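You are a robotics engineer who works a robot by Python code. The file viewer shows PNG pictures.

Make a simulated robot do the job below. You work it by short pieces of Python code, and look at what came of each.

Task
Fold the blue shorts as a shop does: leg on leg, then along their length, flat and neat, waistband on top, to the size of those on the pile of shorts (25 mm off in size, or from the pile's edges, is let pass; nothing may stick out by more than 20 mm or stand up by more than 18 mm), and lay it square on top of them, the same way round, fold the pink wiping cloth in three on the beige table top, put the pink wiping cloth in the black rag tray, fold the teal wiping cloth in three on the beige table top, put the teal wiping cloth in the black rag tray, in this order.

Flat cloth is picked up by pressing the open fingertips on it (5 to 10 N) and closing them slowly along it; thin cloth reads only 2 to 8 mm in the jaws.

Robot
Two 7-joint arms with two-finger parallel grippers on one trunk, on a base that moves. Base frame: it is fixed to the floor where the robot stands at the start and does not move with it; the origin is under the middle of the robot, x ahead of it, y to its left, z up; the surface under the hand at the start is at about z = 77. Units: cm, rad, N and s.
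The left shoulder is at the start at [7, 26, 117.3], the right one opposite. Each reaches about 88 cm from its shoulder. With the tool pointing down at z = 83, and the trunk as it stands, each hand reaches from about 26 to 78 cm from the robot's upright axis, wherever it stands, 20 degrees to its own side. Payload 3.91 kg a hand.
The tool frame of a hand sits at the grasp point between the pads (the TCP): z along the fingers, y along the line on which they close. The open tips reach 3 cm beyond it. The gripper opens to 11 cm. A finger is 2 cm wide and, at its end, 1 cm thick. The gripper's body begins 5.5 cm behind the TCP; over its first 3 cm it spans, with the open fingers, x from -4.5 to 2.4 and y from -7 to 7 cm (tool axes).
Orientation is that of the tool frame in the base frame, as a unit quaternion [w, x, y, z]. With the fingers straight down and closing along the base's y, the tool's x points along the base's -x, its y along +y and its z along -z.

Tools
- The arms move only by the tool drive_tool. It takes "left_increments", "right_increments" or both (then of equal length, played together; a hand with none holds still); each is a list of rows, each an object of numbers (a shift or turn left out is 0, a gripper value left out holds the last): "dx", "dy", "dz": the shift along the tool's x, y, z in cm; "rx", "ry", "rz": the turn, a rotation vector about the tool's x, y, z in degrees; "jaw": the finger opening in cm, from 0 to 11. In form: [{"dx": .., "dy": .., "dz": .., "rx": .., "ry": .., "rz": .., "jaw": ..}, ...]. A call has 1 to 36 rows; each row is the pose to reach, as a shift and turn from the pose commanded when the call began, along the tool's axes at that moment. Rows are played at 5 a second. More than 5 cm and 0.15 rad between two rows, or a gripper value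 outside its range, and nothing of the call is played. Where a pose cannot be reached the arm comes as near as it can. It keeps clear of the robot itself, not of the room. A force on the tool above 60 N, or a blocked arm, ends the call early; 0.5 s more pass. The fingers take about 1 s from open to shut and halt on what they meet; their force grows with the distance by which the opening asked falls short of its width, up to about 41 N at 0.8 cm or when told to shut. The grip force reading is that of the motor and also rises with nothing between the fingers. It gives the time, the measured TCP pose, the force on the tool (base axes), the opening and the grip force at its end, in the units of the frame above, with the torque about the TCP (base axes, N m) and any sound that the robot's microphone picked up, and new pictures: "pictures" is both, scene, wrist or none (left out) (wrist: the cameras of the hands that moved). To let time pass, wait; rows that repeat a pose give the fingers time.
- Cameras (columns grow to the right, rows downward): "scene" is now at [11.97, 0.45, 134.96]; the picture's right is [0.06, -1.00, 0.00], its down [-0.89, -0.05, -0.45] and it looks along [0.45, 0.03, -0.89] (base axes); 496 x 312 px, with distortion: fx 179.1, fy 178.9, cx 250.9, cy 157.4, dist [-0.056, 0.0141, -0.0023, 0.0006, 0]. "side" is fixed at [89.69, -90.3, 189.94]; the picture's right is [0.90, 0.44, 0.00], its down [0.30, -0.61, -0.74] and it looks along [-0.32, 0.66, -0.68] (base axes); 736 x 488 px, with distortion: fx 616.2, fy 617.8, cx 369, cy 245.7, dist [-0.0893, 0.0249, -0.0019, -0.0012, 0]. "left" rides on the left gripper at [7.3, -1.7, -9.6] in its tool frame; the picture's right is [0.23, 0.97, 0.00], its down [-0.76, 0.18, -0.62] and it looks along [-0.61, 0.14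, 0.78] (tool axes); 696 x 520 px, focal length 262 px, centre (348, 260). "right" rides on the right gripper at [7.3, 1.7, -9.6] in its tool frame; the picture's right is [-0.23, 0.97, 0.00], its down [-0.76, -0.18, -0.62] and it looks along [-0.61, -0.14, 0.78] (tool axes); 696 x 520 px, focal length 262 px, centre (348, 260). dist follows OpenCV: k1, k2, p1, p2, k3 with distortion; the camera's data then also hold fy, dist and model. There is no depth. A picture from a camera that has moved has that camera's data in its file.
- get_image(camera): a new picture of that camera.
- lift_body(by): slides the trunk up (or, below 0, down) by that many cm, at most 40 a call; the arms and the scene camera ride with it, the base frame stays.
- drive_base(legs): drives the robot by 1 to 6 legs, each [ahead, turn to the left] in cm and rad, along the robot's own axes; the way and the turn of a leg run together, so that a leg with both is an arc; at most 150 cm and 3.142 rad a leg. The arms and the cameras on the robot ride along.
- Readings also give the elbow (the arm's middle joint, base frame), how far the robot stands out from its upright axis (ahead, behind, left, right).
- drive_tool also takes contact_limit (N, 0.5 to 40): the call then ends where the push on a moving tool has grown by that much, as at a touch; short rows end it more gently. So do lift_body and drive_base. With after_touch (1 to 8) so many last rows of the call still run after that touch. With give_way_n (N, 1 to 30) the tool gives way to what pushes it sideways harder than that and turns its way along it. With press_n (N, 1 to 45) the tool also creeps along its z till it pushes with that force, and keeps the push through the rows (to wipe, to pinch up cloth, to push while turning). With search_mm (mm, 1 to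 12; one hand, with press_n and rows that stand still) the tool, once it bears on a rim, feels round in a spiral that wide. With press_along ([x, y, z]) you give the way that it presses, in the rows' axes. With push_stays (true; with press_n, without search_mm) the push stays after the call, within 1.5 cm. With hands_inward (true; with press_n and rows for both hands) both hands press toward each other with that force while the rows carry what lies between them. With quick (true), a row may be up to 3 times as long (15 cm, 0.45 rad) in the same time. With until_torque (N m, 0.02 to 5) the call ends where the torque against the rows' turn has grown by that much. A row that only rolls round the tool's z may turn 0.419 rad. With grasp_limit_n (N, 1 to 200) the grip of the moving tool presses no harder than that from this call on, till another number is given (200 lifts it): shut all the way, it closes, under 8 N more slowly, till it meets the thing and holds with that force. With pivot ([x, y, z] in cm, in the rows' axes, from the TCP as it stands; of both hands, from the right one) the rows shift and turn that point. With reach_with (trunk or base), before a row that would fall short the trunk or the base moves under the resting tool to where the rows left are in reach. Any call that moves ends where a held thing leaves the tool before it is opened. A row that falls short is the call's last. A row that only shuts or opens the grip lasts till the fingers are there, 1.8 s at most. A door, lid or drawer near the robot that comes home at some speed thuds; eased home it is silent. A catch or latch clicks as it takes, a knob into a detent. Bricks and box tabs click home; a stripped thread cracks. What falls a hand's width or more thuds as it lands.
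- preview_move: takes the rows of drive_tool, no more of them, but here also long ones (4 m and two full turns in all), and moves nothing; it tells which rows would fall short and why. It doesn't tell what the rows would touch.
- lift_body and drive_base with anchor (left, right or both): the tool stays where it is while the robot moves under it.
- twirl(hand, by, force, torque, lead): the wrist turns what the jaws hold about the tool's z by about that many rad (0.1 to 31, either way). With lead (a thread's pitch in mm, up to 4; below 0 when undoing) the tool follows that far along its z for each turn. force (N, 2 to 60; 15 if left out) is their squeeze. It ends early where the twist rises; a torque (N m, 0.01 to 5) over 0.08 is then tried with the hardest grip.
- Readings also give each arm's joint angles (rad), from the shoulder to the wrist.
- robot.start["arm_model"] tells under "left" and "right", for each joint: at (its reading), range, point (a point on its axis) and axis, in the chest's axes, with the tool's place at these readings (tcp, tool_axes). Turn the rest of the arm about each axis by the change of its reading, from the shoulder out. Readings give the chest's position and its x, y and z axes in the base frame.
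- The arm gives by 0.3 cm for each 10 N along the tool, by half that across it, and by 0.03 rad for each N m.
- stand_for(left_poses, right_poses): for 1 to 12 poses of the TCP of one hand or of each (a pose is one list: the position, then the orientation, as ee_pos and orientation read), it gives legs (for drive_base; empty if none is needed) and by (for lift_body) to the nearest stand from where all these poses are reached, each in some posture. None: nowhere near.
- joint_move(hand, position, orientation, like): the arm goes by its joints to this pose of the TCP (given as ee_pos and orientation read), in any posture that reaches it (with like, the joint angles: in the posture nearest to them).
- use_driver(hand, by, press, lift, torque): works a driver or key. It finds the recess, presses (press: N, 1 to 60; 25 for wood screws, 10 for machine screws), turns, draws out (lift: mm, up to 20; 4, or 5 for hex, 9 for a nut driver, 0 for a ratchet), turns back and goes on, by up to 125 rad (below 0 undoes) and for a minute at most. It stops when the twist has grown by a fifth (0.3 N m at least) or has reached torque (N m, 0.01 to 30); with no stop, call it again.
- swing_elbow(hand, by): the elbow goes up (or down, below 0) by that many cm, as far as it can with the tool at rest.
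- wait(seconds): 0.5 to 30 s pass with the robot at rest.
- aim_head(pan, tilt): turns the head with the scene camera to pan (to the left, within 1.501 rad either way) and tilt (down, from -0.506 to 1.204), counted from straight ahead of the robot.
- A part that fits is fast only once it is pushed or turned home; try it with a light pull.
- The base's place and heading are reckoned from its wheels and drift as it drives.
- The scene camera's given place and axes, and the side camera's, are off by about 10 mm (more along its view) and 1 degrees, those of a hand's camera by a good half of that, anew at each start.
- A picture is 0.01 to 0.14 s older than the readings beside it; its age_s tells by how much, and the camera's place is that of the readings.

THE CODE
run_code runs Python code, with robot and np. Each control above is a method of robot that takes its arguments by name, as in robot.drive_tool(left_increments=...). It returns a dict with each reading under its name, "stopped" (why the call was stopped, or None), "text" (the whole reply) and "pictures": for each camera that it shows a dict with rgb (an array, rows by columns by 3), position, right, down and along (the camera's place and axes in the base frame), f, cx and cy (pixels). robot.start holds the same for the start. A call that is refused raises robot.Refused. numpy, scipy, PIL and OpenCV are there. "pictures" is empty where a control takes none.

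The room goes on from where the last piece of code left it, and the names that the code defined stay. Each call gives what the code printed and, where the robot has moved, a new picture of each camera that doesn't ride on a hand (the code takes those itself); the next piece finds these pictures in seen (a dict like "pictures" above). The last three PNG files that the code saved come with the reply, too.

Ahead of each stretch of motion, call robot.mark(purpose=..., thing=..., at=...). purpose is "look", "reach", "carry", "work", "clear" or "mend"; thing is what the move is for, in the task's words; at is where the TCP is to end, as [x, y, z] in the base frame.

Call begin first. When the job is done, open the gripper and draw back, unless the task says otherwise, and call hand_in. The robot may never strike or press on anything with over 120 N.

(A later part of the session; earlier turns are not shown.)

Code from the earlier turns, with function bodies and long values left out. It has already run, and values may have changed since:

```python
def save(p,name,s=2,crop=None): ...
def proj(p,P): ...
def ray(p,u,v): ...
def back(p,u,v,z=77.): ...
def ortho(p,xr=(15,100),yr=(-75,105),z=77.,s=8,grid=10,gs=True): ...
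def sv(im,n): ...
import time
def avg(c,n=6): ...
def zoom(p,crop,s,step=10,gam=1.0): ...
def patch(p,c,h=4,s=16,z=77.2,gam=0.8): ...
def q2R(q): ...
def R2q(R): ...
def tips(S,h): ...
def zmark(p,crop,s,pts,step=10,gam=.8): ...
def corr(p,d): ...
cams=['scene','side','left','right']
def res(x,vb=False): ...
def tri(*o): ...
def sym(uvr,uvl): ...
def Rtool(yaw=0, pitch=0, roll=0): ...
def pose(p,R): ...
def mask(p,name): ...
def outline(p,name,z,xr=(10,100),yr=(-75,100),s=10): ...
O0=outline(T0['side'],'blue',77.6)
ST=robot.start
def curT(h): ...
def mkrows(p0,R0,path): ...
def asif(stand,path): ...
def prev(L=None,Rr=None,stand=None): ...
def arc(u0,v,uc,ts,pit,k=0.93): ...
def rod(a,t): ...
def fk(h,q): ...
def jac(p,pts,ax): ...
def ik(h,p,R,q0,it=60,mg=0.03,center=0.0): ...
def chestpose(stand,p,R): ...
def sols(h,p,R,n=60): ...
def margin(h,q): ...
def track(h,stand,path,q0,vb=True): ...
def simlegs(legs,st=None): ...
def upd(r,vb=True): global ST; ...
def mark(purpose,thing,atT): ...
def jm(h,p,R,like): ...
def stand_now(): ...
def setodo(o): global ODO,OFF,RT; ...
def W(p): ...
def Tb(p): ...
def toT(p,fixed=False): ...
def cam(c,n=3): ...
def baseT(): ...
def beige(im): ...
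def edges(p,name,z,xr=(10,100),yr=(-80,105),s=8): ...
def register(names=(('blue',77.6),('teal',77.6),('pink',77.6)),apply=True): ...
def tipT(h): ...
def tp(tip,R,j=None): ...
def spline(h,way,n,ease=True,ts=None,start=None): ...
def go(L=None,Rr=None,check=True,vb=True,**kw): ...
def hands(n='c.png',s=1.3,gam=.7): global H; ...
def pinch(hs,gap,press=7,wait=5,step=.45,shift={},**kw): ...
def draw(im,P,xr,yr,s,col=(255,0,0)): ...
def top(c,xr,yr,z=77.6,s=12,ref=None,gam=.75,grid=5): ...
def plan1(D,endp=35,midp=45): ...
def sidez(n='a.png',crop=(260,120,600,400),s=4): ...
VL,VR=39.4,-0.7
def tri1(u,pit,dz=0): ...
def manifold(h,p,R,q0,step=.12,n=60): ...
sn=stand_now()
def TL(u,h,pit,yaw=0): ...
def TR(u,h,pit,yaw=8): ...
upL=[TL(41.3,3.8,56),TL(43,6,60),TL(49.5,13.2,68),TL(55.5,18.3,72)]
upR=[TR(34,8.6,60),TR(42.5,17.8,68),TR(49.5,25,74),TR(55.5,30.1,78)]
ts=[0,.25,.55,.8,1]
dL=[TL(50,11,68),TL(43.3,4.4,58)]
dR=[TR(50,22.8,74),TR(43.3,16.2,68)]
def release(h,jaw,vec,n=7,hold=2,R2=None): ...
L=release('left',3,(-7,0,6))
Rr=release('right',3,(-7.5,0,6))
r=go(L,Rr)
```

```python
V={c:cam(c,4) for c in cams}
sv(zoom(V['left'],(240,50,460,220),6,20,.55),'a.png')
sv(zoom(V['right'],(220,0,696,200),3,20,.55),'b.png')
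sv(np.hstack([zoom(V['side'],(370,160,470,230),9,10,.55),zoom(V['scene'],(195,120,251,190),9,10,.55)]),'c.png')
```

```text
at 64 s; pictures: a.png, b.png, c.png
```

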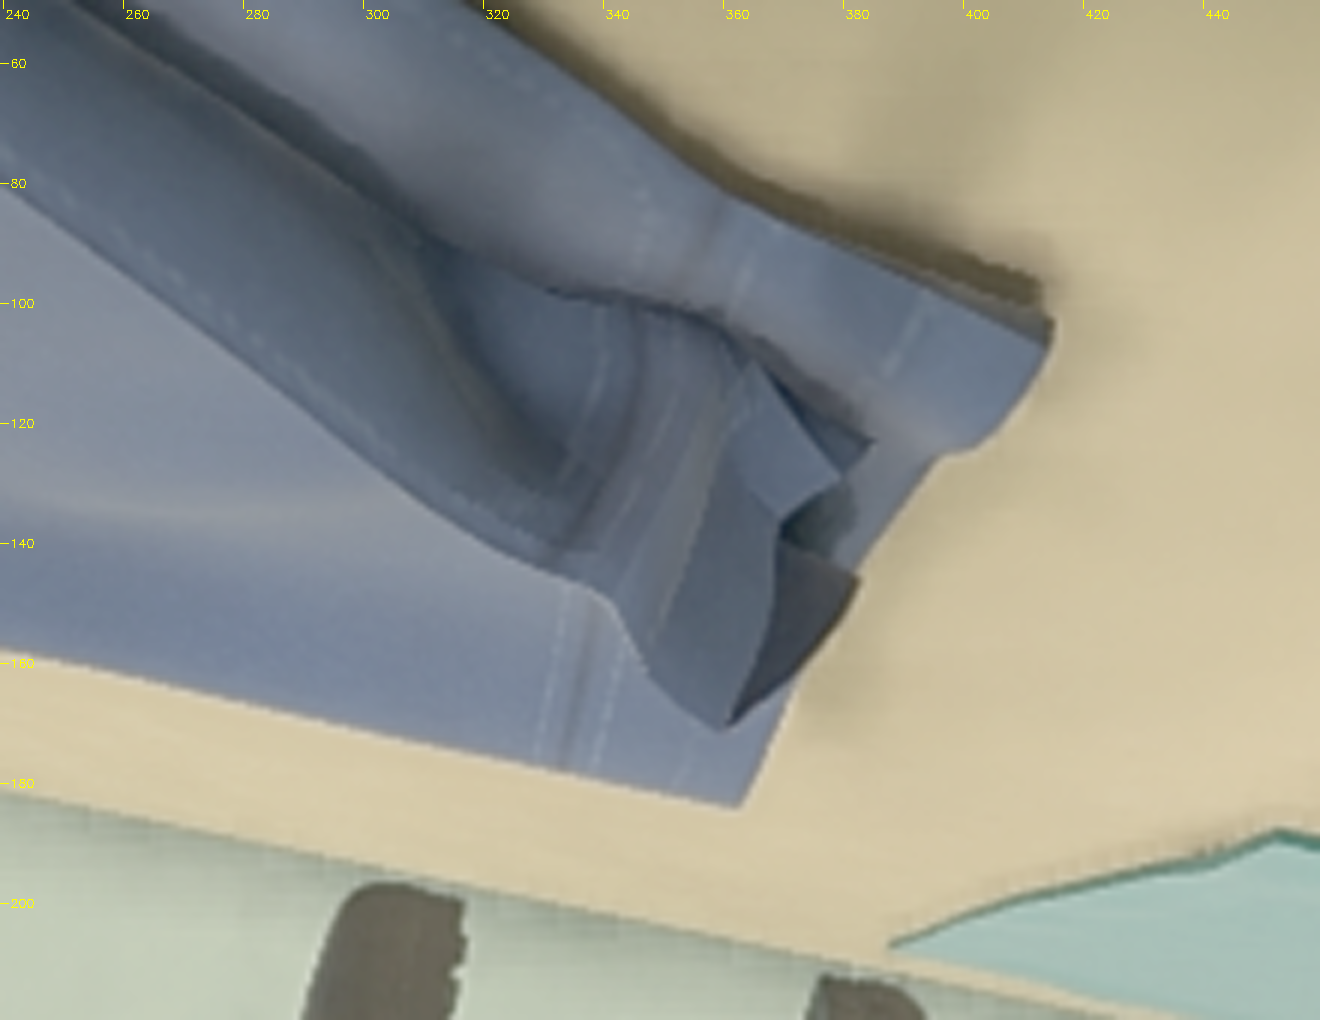

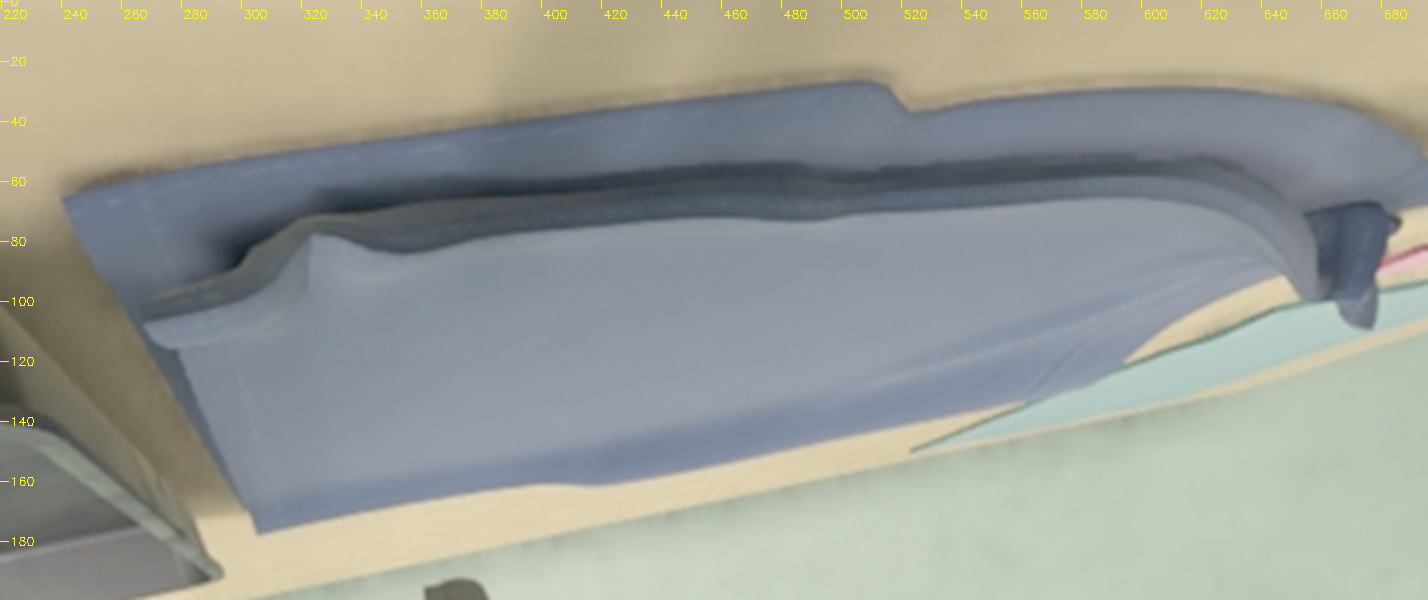

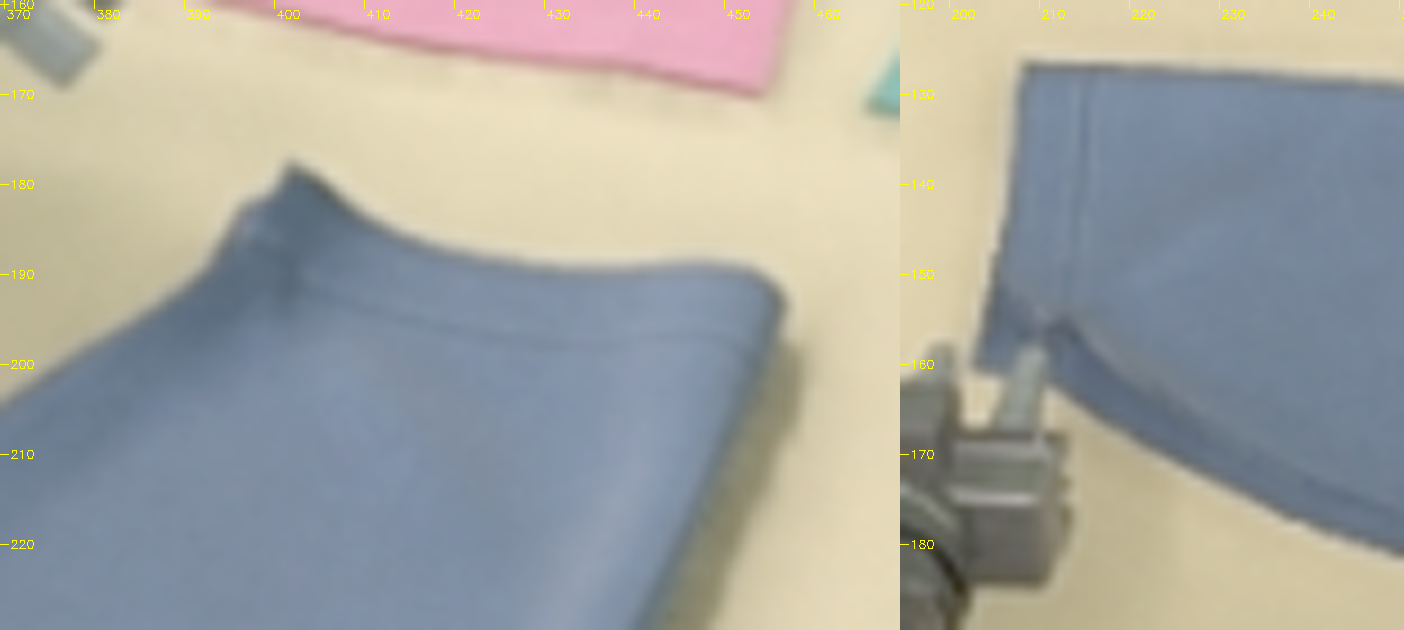

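```python
print('waist tip',tri((V['left'],(360,171)),(V['side'],(402,177.5)),(V['right'],(677,109))))
print('lower waist corner',tri((V['left'],(415,106)),(V['scene'],(203,160.5))))
print('fold top at waist',tri((V['left'],(362.5,184)),(V['side'],(454,189.5))))
sv(np.hstack([zoom(V['side'],(285,250,365,320),9,10,.55),zoom(V['scene'],(260,150,320,220),9,10,.55)]),'c.png')
print('hem upper corner',tri((V['right'],(267,105)),(V['side'],(297.5,274.5))))
print('hem lower corner',back(V['right'],240,66,77.6))
print('hem inner upper',tri((V['right'],(305.5,177)),(V['side'],(393,304))))
sv(zoom(V['side'],(370,240,450,320),10,10,.55),'a.png')
```

```text
waist tip (array([39.57, 40.42, 82.27]), [0.24, 0.11, 0.28])
lower waist corner (array([37.4 , 43.03, 77.53]), [0.21, 0.21])
fold top at waist (array([54.64, 43.07, 79.63]), [0.08, 0.08])
hem upper corner (array([25.44, -3.35, 79.45]), [0.05, 0.05])
hem lower corner [24.62 -4.14 77.6 ]
hem inner upper (array([51.11, -4.43, 79.05]), [0.16, 0.16])
at 64 s; pictures: c.png, a.png
```

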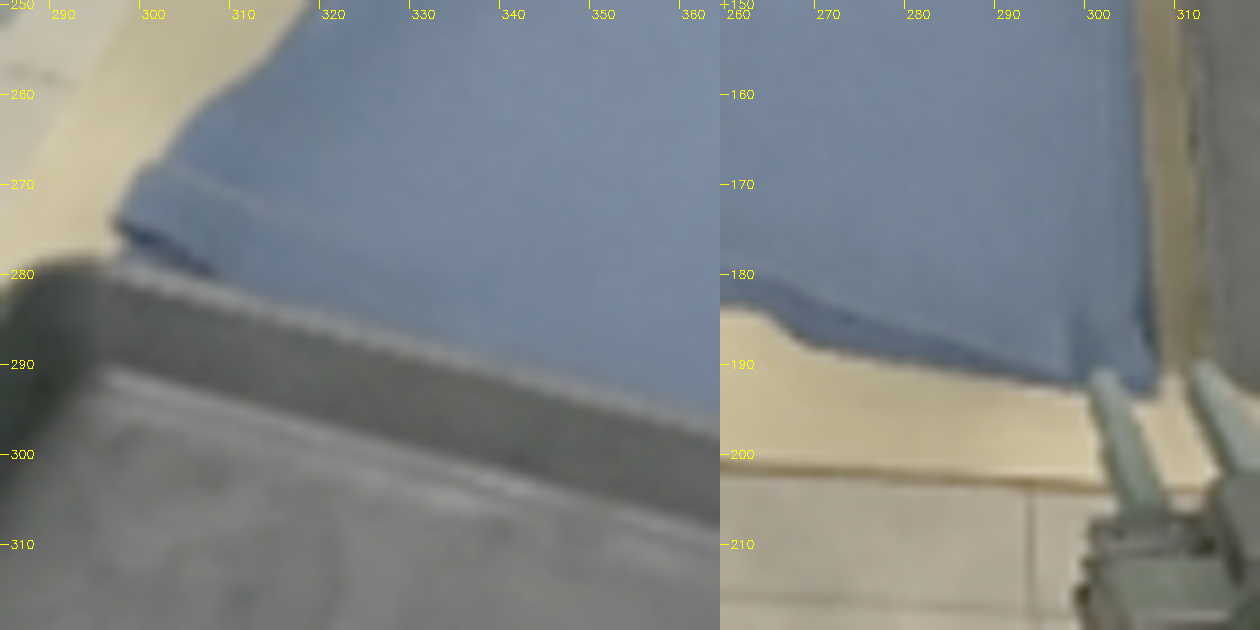

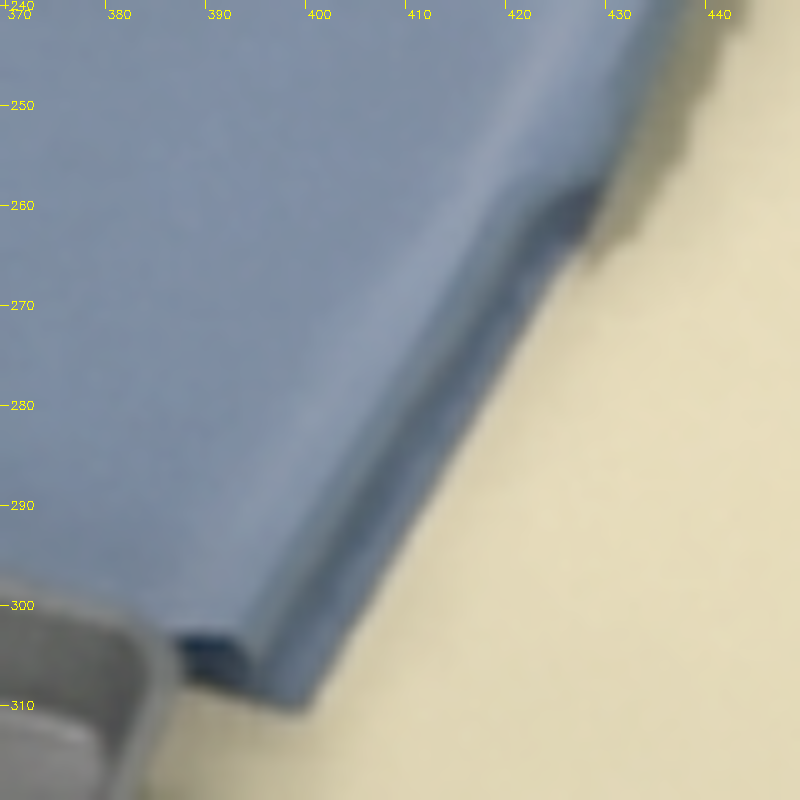

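```python
r=upd(robot.wait(seconds=5),False)
V2={c:cam(c,3) for c in('left','right')}
sv(np.hstack([zoom(V['left'],(240,50,460,220),4,20,.55),zoom(V2['left'],(240,50,460,220),4,20,.55)]),'a.png')
sv(np.vstack([zoom(V['right'],(220,0,696,200),3,20,.55),zoom(V2['right'],(220,0,696,200),3,20,.55)]),'b.png')
```

```text
at 69 s; pictures: scene, side, a.png, b.png
```

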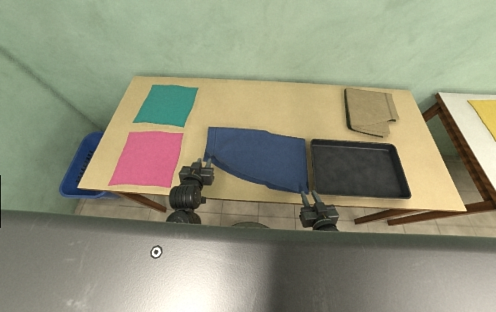

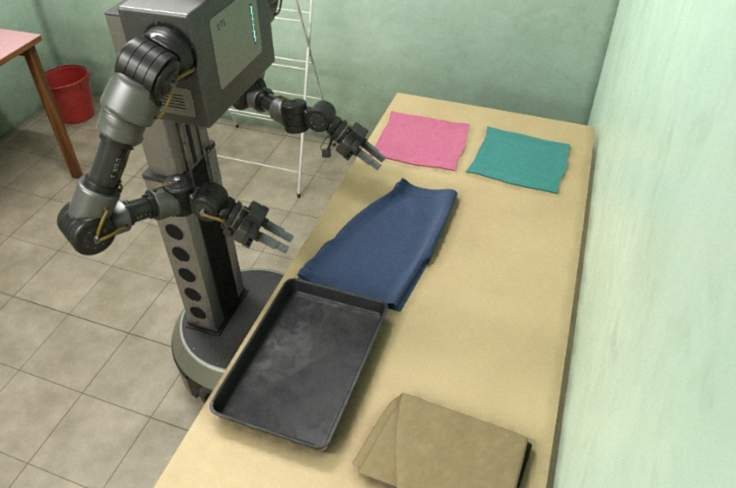

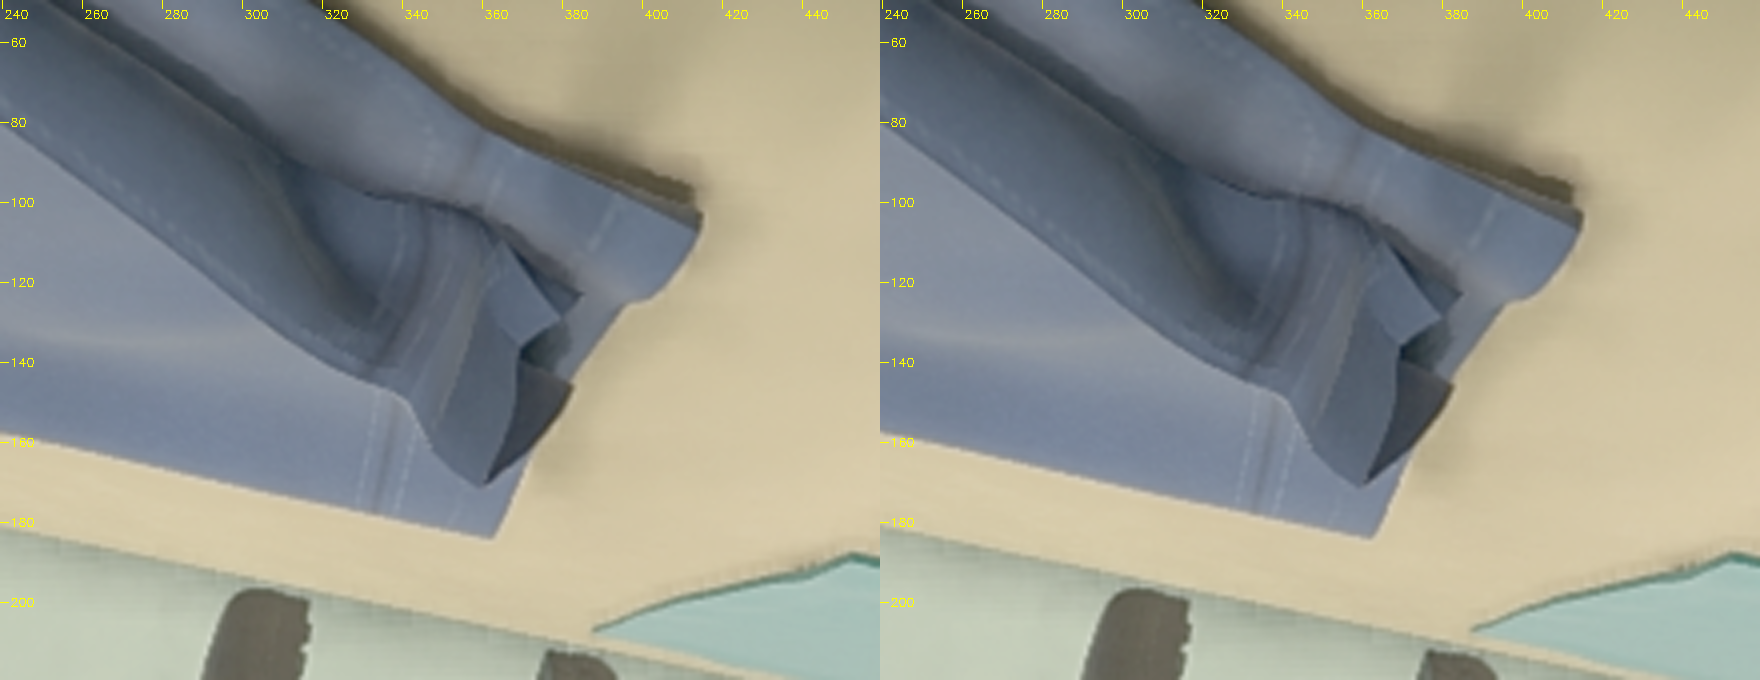

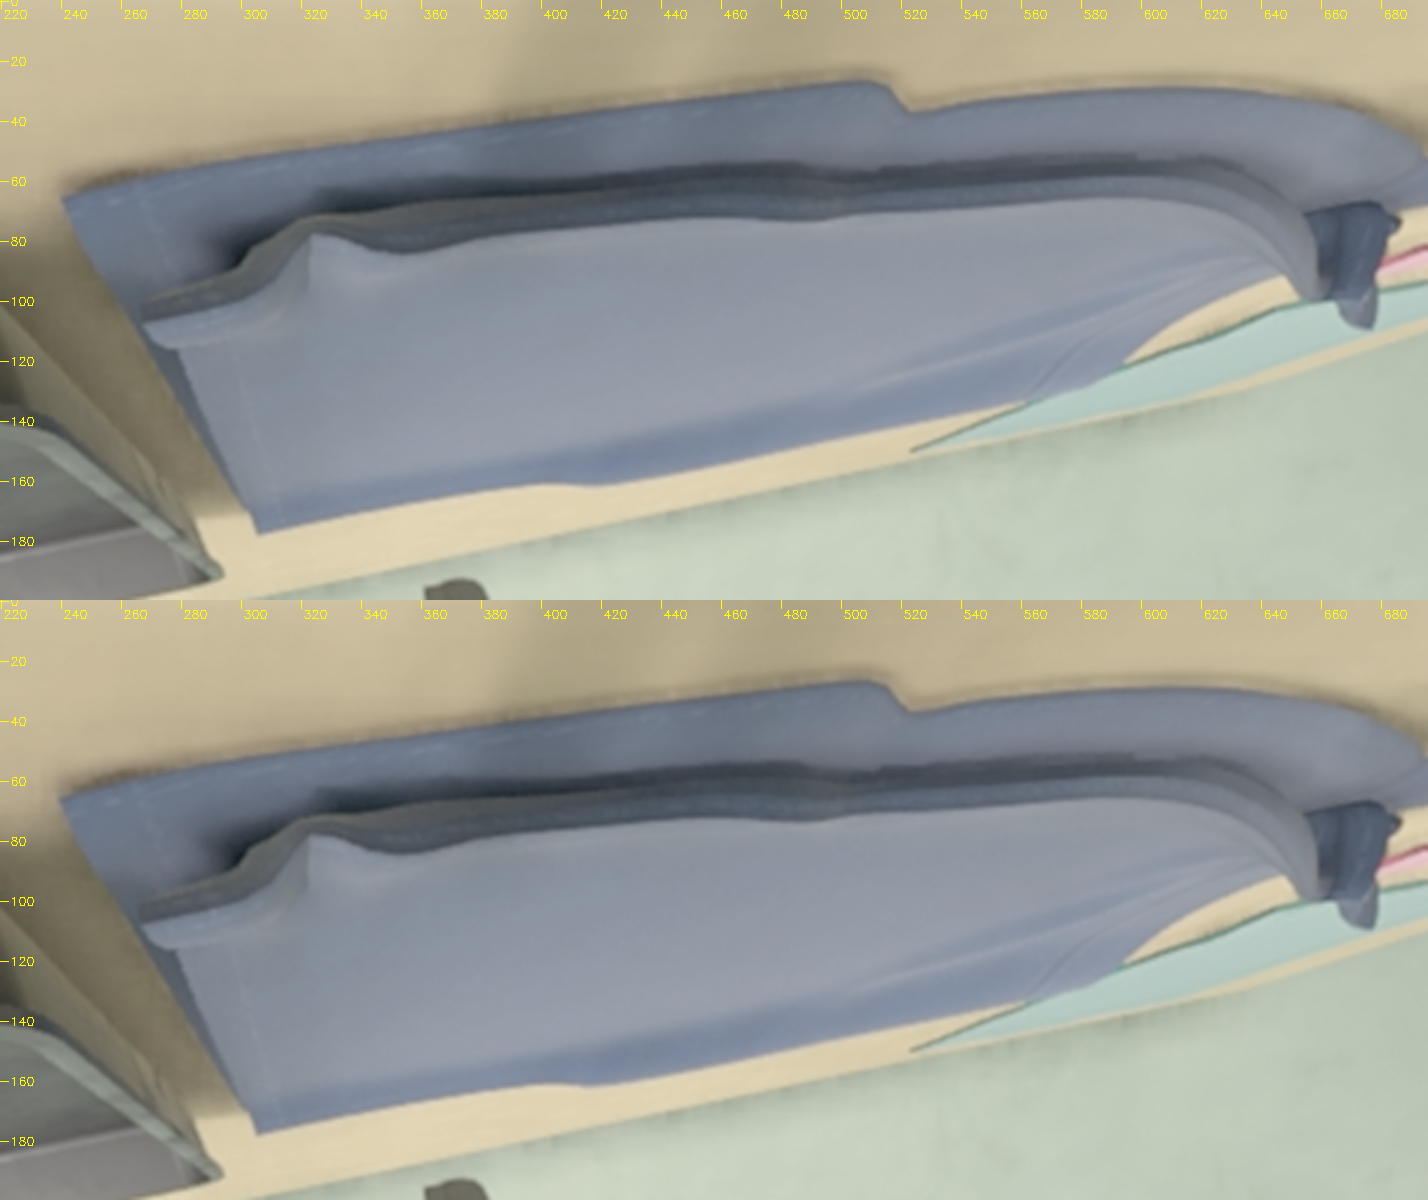

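```python
sn=stand_now()
way=[tp((42,40.6,85.5),Rtool(-5,48),1.2),tp((44.3,40.8,81.3),Rtool(-5,42),1.2),tp((42.0,41.0,79.7),Rtool(-5,40),1.2),tp((38.9,41.2,79.2),Rtool(-5,38),1.2)]
L=spline('left',way,15)
print(track('left',sn,L,np.array(ST['left_joint angles']),False))
mark('work','blue shorts',L[-1][0])
r=go(L)
if r:
    p,R=curT('left');dn=R.T@np.array([0,0,-1.])
    r=go([(p,R,1.2)]*3,check=False,press_n=6,press_along=[float(a) for a in dn]);print(tipT('left'))
    sidez();hands()
```

```text
(array([-0.12,  0.22, -0.33,  1.87,  0.05, -1.05,  0.27]), np.float64(0.01868786422117302), np.float64(0.4))
t 72.0 stopped None base [-9.2 19.4  0.4] chest z 133.23
  left [37.08 41.37 81.62] zdir [ 0.62 -0.05 -0.79] gap 1.18 gf 0.3 F [0.3, -0.2, 0.3] q [-0.127, 0.223, -0.332, 1.881, 0.066, -1.044, 0.26]
  right [20.23 -1.06 88.3 ] zdir [ 0.86  0.12 -0.5 ] gap 3.0 gf 0.0 F [-0.1, 0.8, 0.4] q [-0.445, 0.567, -0.972, 2.234, 0.951, -0.433, -0.019]
t 72.9 stopped None base [-9.2 19.4  0.4] chest z 133.23
  left [37.05 41.38 80.96] zdir [ 0.62 -0.05 -0.79] gap 1.18 gf 0.1 F [0.1, 0.2, 0.5] q [-0.129, 0.222, -0.335, 1.861, 0.07, -1.023, 0.26]
  right [20.23 -1.06 88.29] zdir [ 0.86  0.12 -0.5 ] gap 3.0 gf 0.0 F [-0.1, 0.7, 0.4] q [-0.445, 0.567, -0.972, 2.234, 0.951, -0.433, -0.019]
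[38.9  41.22 78.6 ]
at 73 s; pictures: scene, side, a.png, c.png
```

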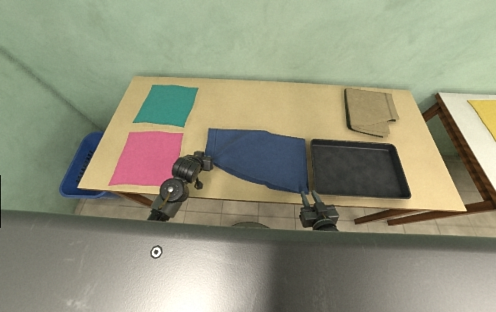

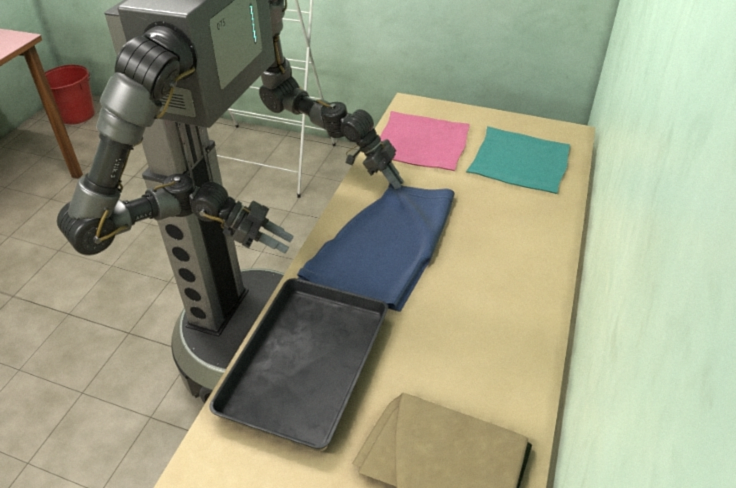

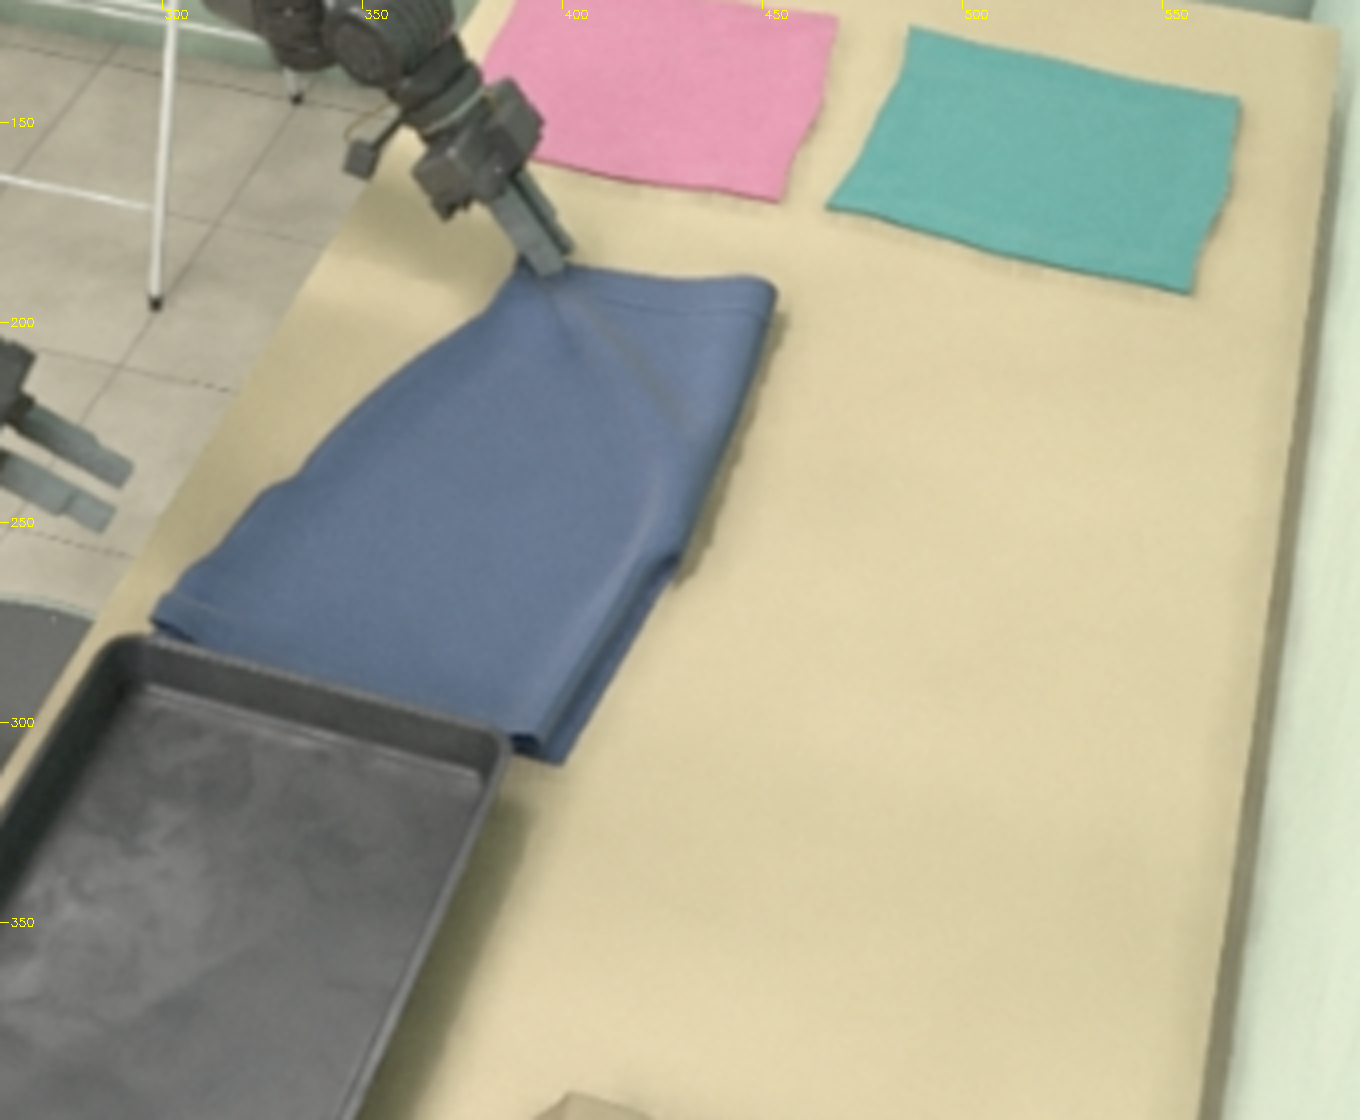

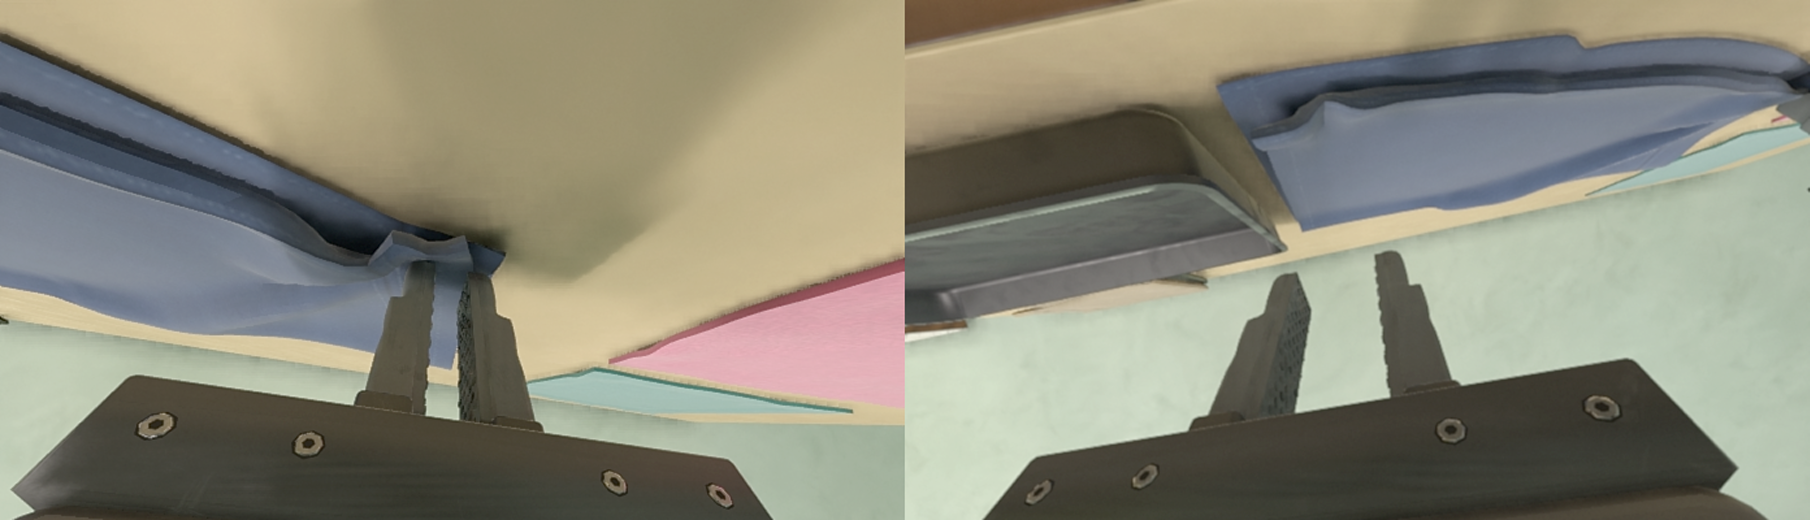

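```python
p,R=curT('left');dn=R.T@np.array([0,0,-1.])
r=go([(p+[0,-.5,0],R,1.2)]*6,check=False,press_n=7,press_along=[float(a) for a in dn]);print(tipT('left'))
hands('b.png')
p,R=curT('left')
L=spline('left',[(p+[-.5,.5,3],R,1.2),(p+[-4,4,7],R,3)],7)
mark('clear','blue shorts',L[-1][0])
r=go(L)
sidez();hands()
```

```text
t 74.3 stopped None base [-9.2 19.4  0.4] chest z 133.24
  left [37.02 40.86 80.51] zdir [ 0.62 -0.05 -0.78] gap 1.18 gf 0.0 F [-0.4, 1.0, 6.5] q [-0.127, 0.216, -0.356, 1.843, 0.105, -1.005, 0.243]
  right [20.19 -1.07 88.3 ] zdir [ 0.86  0.12 -0.5 ] gap 3.0 gf 0.1 F [-0.1, 0.7, 0.4] q [-0.445, 0.567, -0.972, 2.234, 0.951, -0.433, -0.019]
[38.88 40.7  78.16]
t 76.3 stopped None base [-9.2 19.4  0.4] chest z 133.23
  left [33.04 44.82 87.3 ] zdir [ 0.62 -0.05 -0.78] gap 3.08 gf 0.1 F [0.2, 0.0, -0.1] q [-0.241, 0.237, -0.103, 2.143, -0.316, -1.182, 0.476]
  right [20.25 -1.08 88.29] zdir [ 0.86  0.12 -0.5 ] gap 3.0 gf 0.0 F [0.0, 0.7, 0.3] q [-0.445, 0.567, -0.972, 2.234, 0.951, -0.433, -0.021]
at 76 s; pictures: scene, side, b.png, a.png, c.png
```

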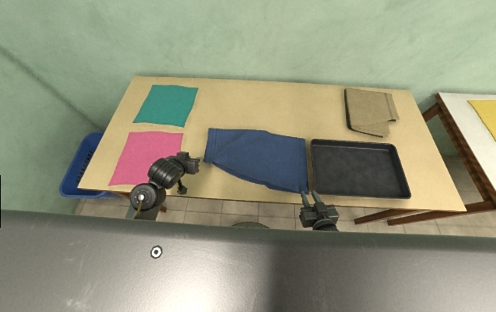

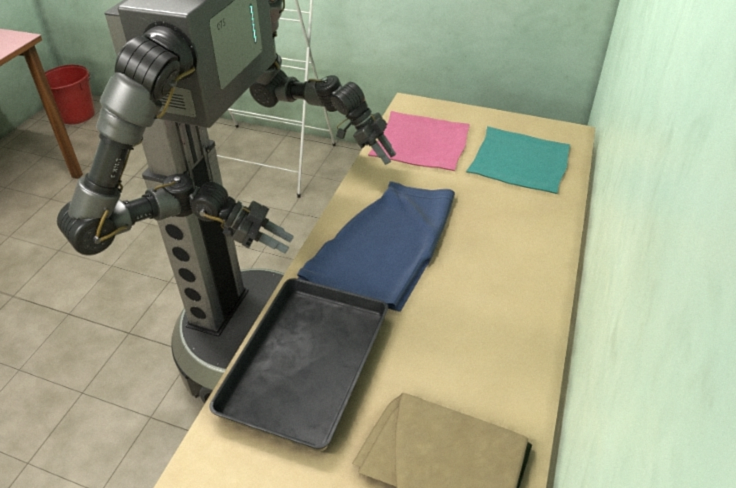

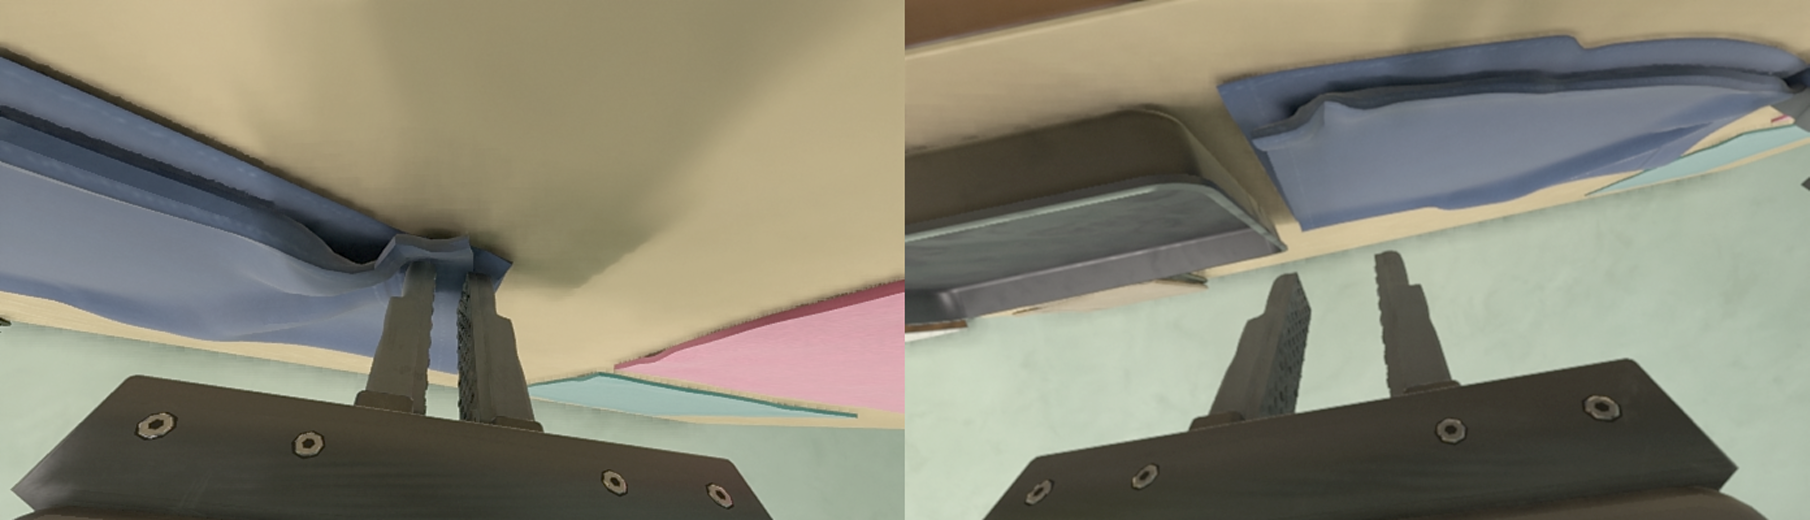

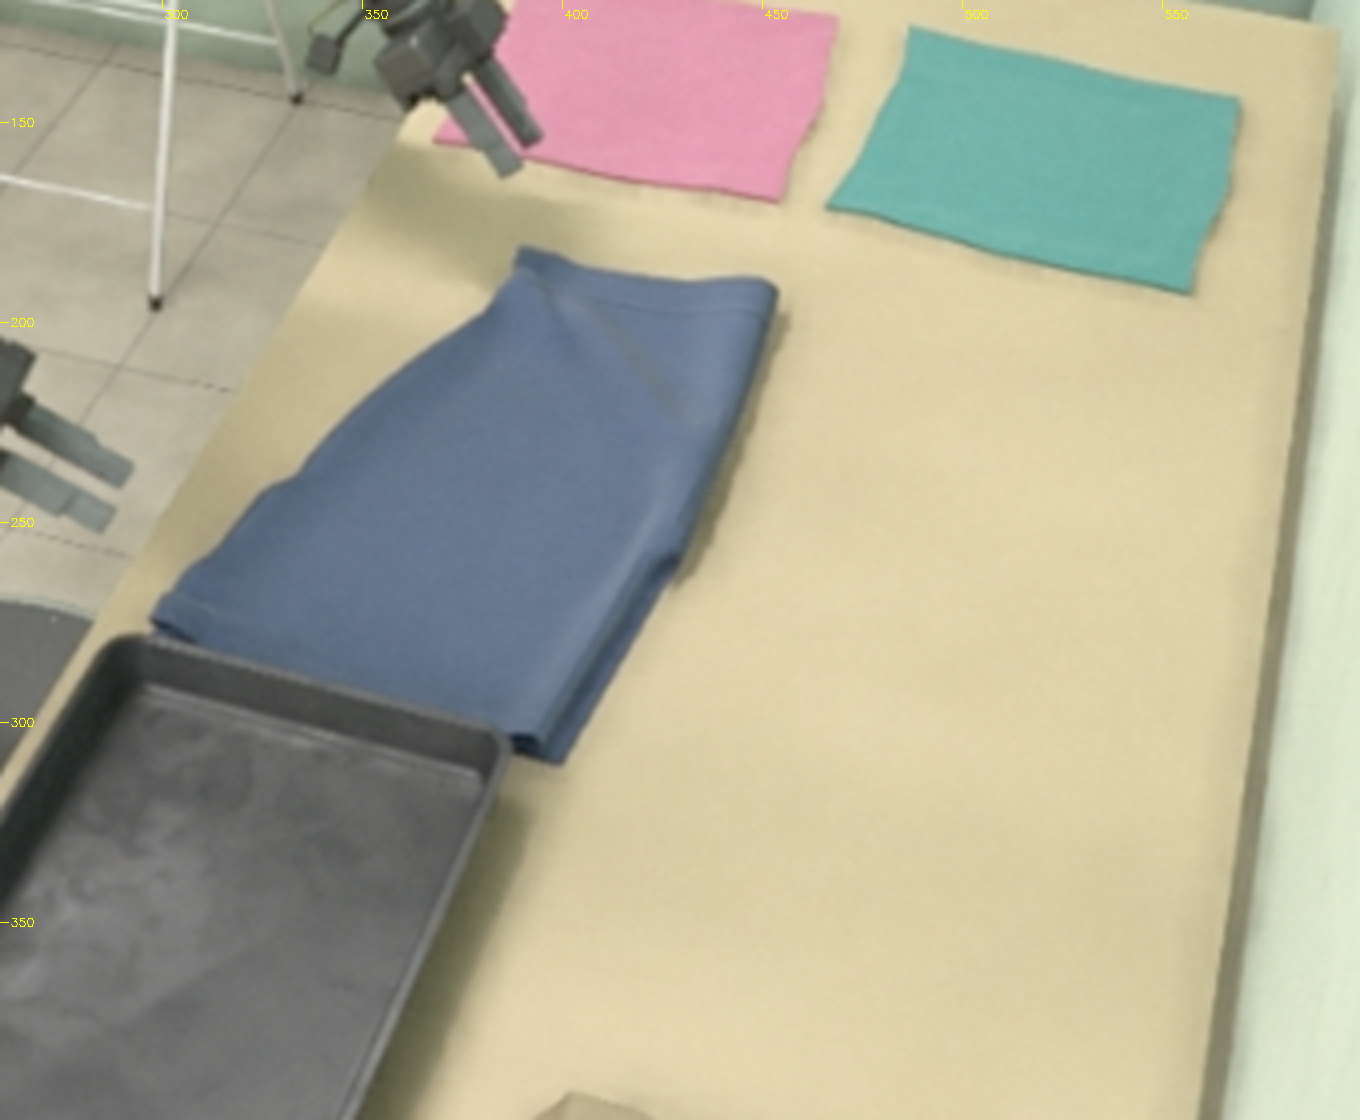

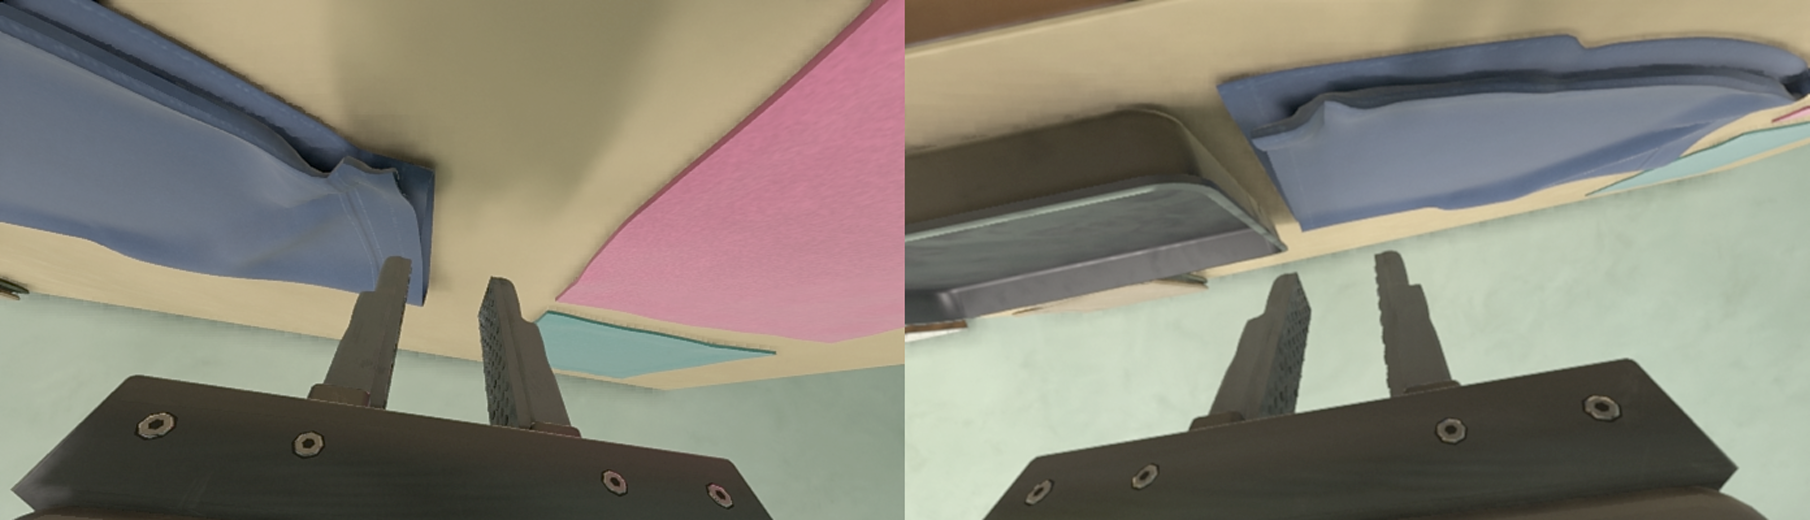

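```python
V={c:cam(c,4) for c in cams}
sv(np.hstack([top(V['side'],(18,62),(-10,50),z=78,s=14),top(V['scene'],(18,62),(-10,50),z=78,s=14)]),'b.png')
sv(top(V['left'],(30,60),(25,50),z=77.8,s=30,grid=1,gam=.55),'a.png')
def path2(pit,uu=45.3,mid=20):
    K=[(41,0.3,-5),(41,.3,-10),(46.5,4,-15),(36,15,0),(23.5,23.5,mid),(13,13,mid+12),(3.5,3.3,42)]
    P=[]
    for a,b in zip(K[:-1],K[1:]):
        for s in(0,.34,.67):
            v,h,ro=np.array(a)+(np.array(b)-np.array(a))*s;P.append(tp((uu,v,77.3+h),Rtool(0,pit,ro)))
    v,h,ro=K[-1];return P+[tp((uu,v,77.3+h),Rtool(0,pit,ro))]
out=[];t0=time.time()
seeds=[np.array([.6,-.2,-.9,1.2,.3,-1.5,-.8]),np.array([1.0,.1,-1.5,1.2,1.0,-1.0,0.])]
for ub in(-9,-2,5,10):
  for hd in(0,15,30):
    for lift in(16,25):
      for pit in(0,10,20):
        P=path2(pit);st=(ub,19.4,hd,lift);best=None
        for sd_ in seeds:
            q,e,_=ik('right',*chestpose(st,*P[0][:2]),sd_,center=.15)
            if e>.1: continue
            qe,w,mm=track('right',st,P,q,False)
            if best is None or (w,-mm)<best[:2]: best=(round(w,1),-mm,q,qe)
        if best and best[0]<1.0: print(st,pit,best)
print(time.time()-t0)
```

```text
(-2, 19.4, 30, 25) 20 (np.float64(0.6), np.float64(-0.03), array([ 0.39, -0.3 , -0.68,  0.74,  0.77, -1.08,  0.52]), array([ 0.33, -0.18,  1.41,  1.46,  1.43, -1.96, -2.16]))
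(5, 19.4, 30, 25) 10 (np.float64(0.8), np.float64(-0.03), array([ 0.31, -0.31, -0.71,  0.89,  0.8 , -1.27,  0.51]), array([ 0.25, -0.31,  1.45,  1.66,  0.88, -1.98, -1.71]))
(5, 19.4, 30, 25) 20 (np.float64(0.0), np.float64(-0.03), array([ 0.29, -0.3 , -0.89,  0.87,  0.91, -1.17,  0.56]), array([ 0.47,  0.98, -2.27,  1.67,  0.96, -0.25,  2.15]))
(10, 19.4, 30, 25) 20 (np.float64(0.2), np.float64(-0.03), array([ 0.25, -0.3 , -1.04,  0.91,  1.  , -1.23,  0.61]), array([-0.6 ,  0.02,  0.66,  1.71, -1.09, -0.29,  1.04]))
9.506412744522095
at 76 s; pictures: b.png, a.png
```

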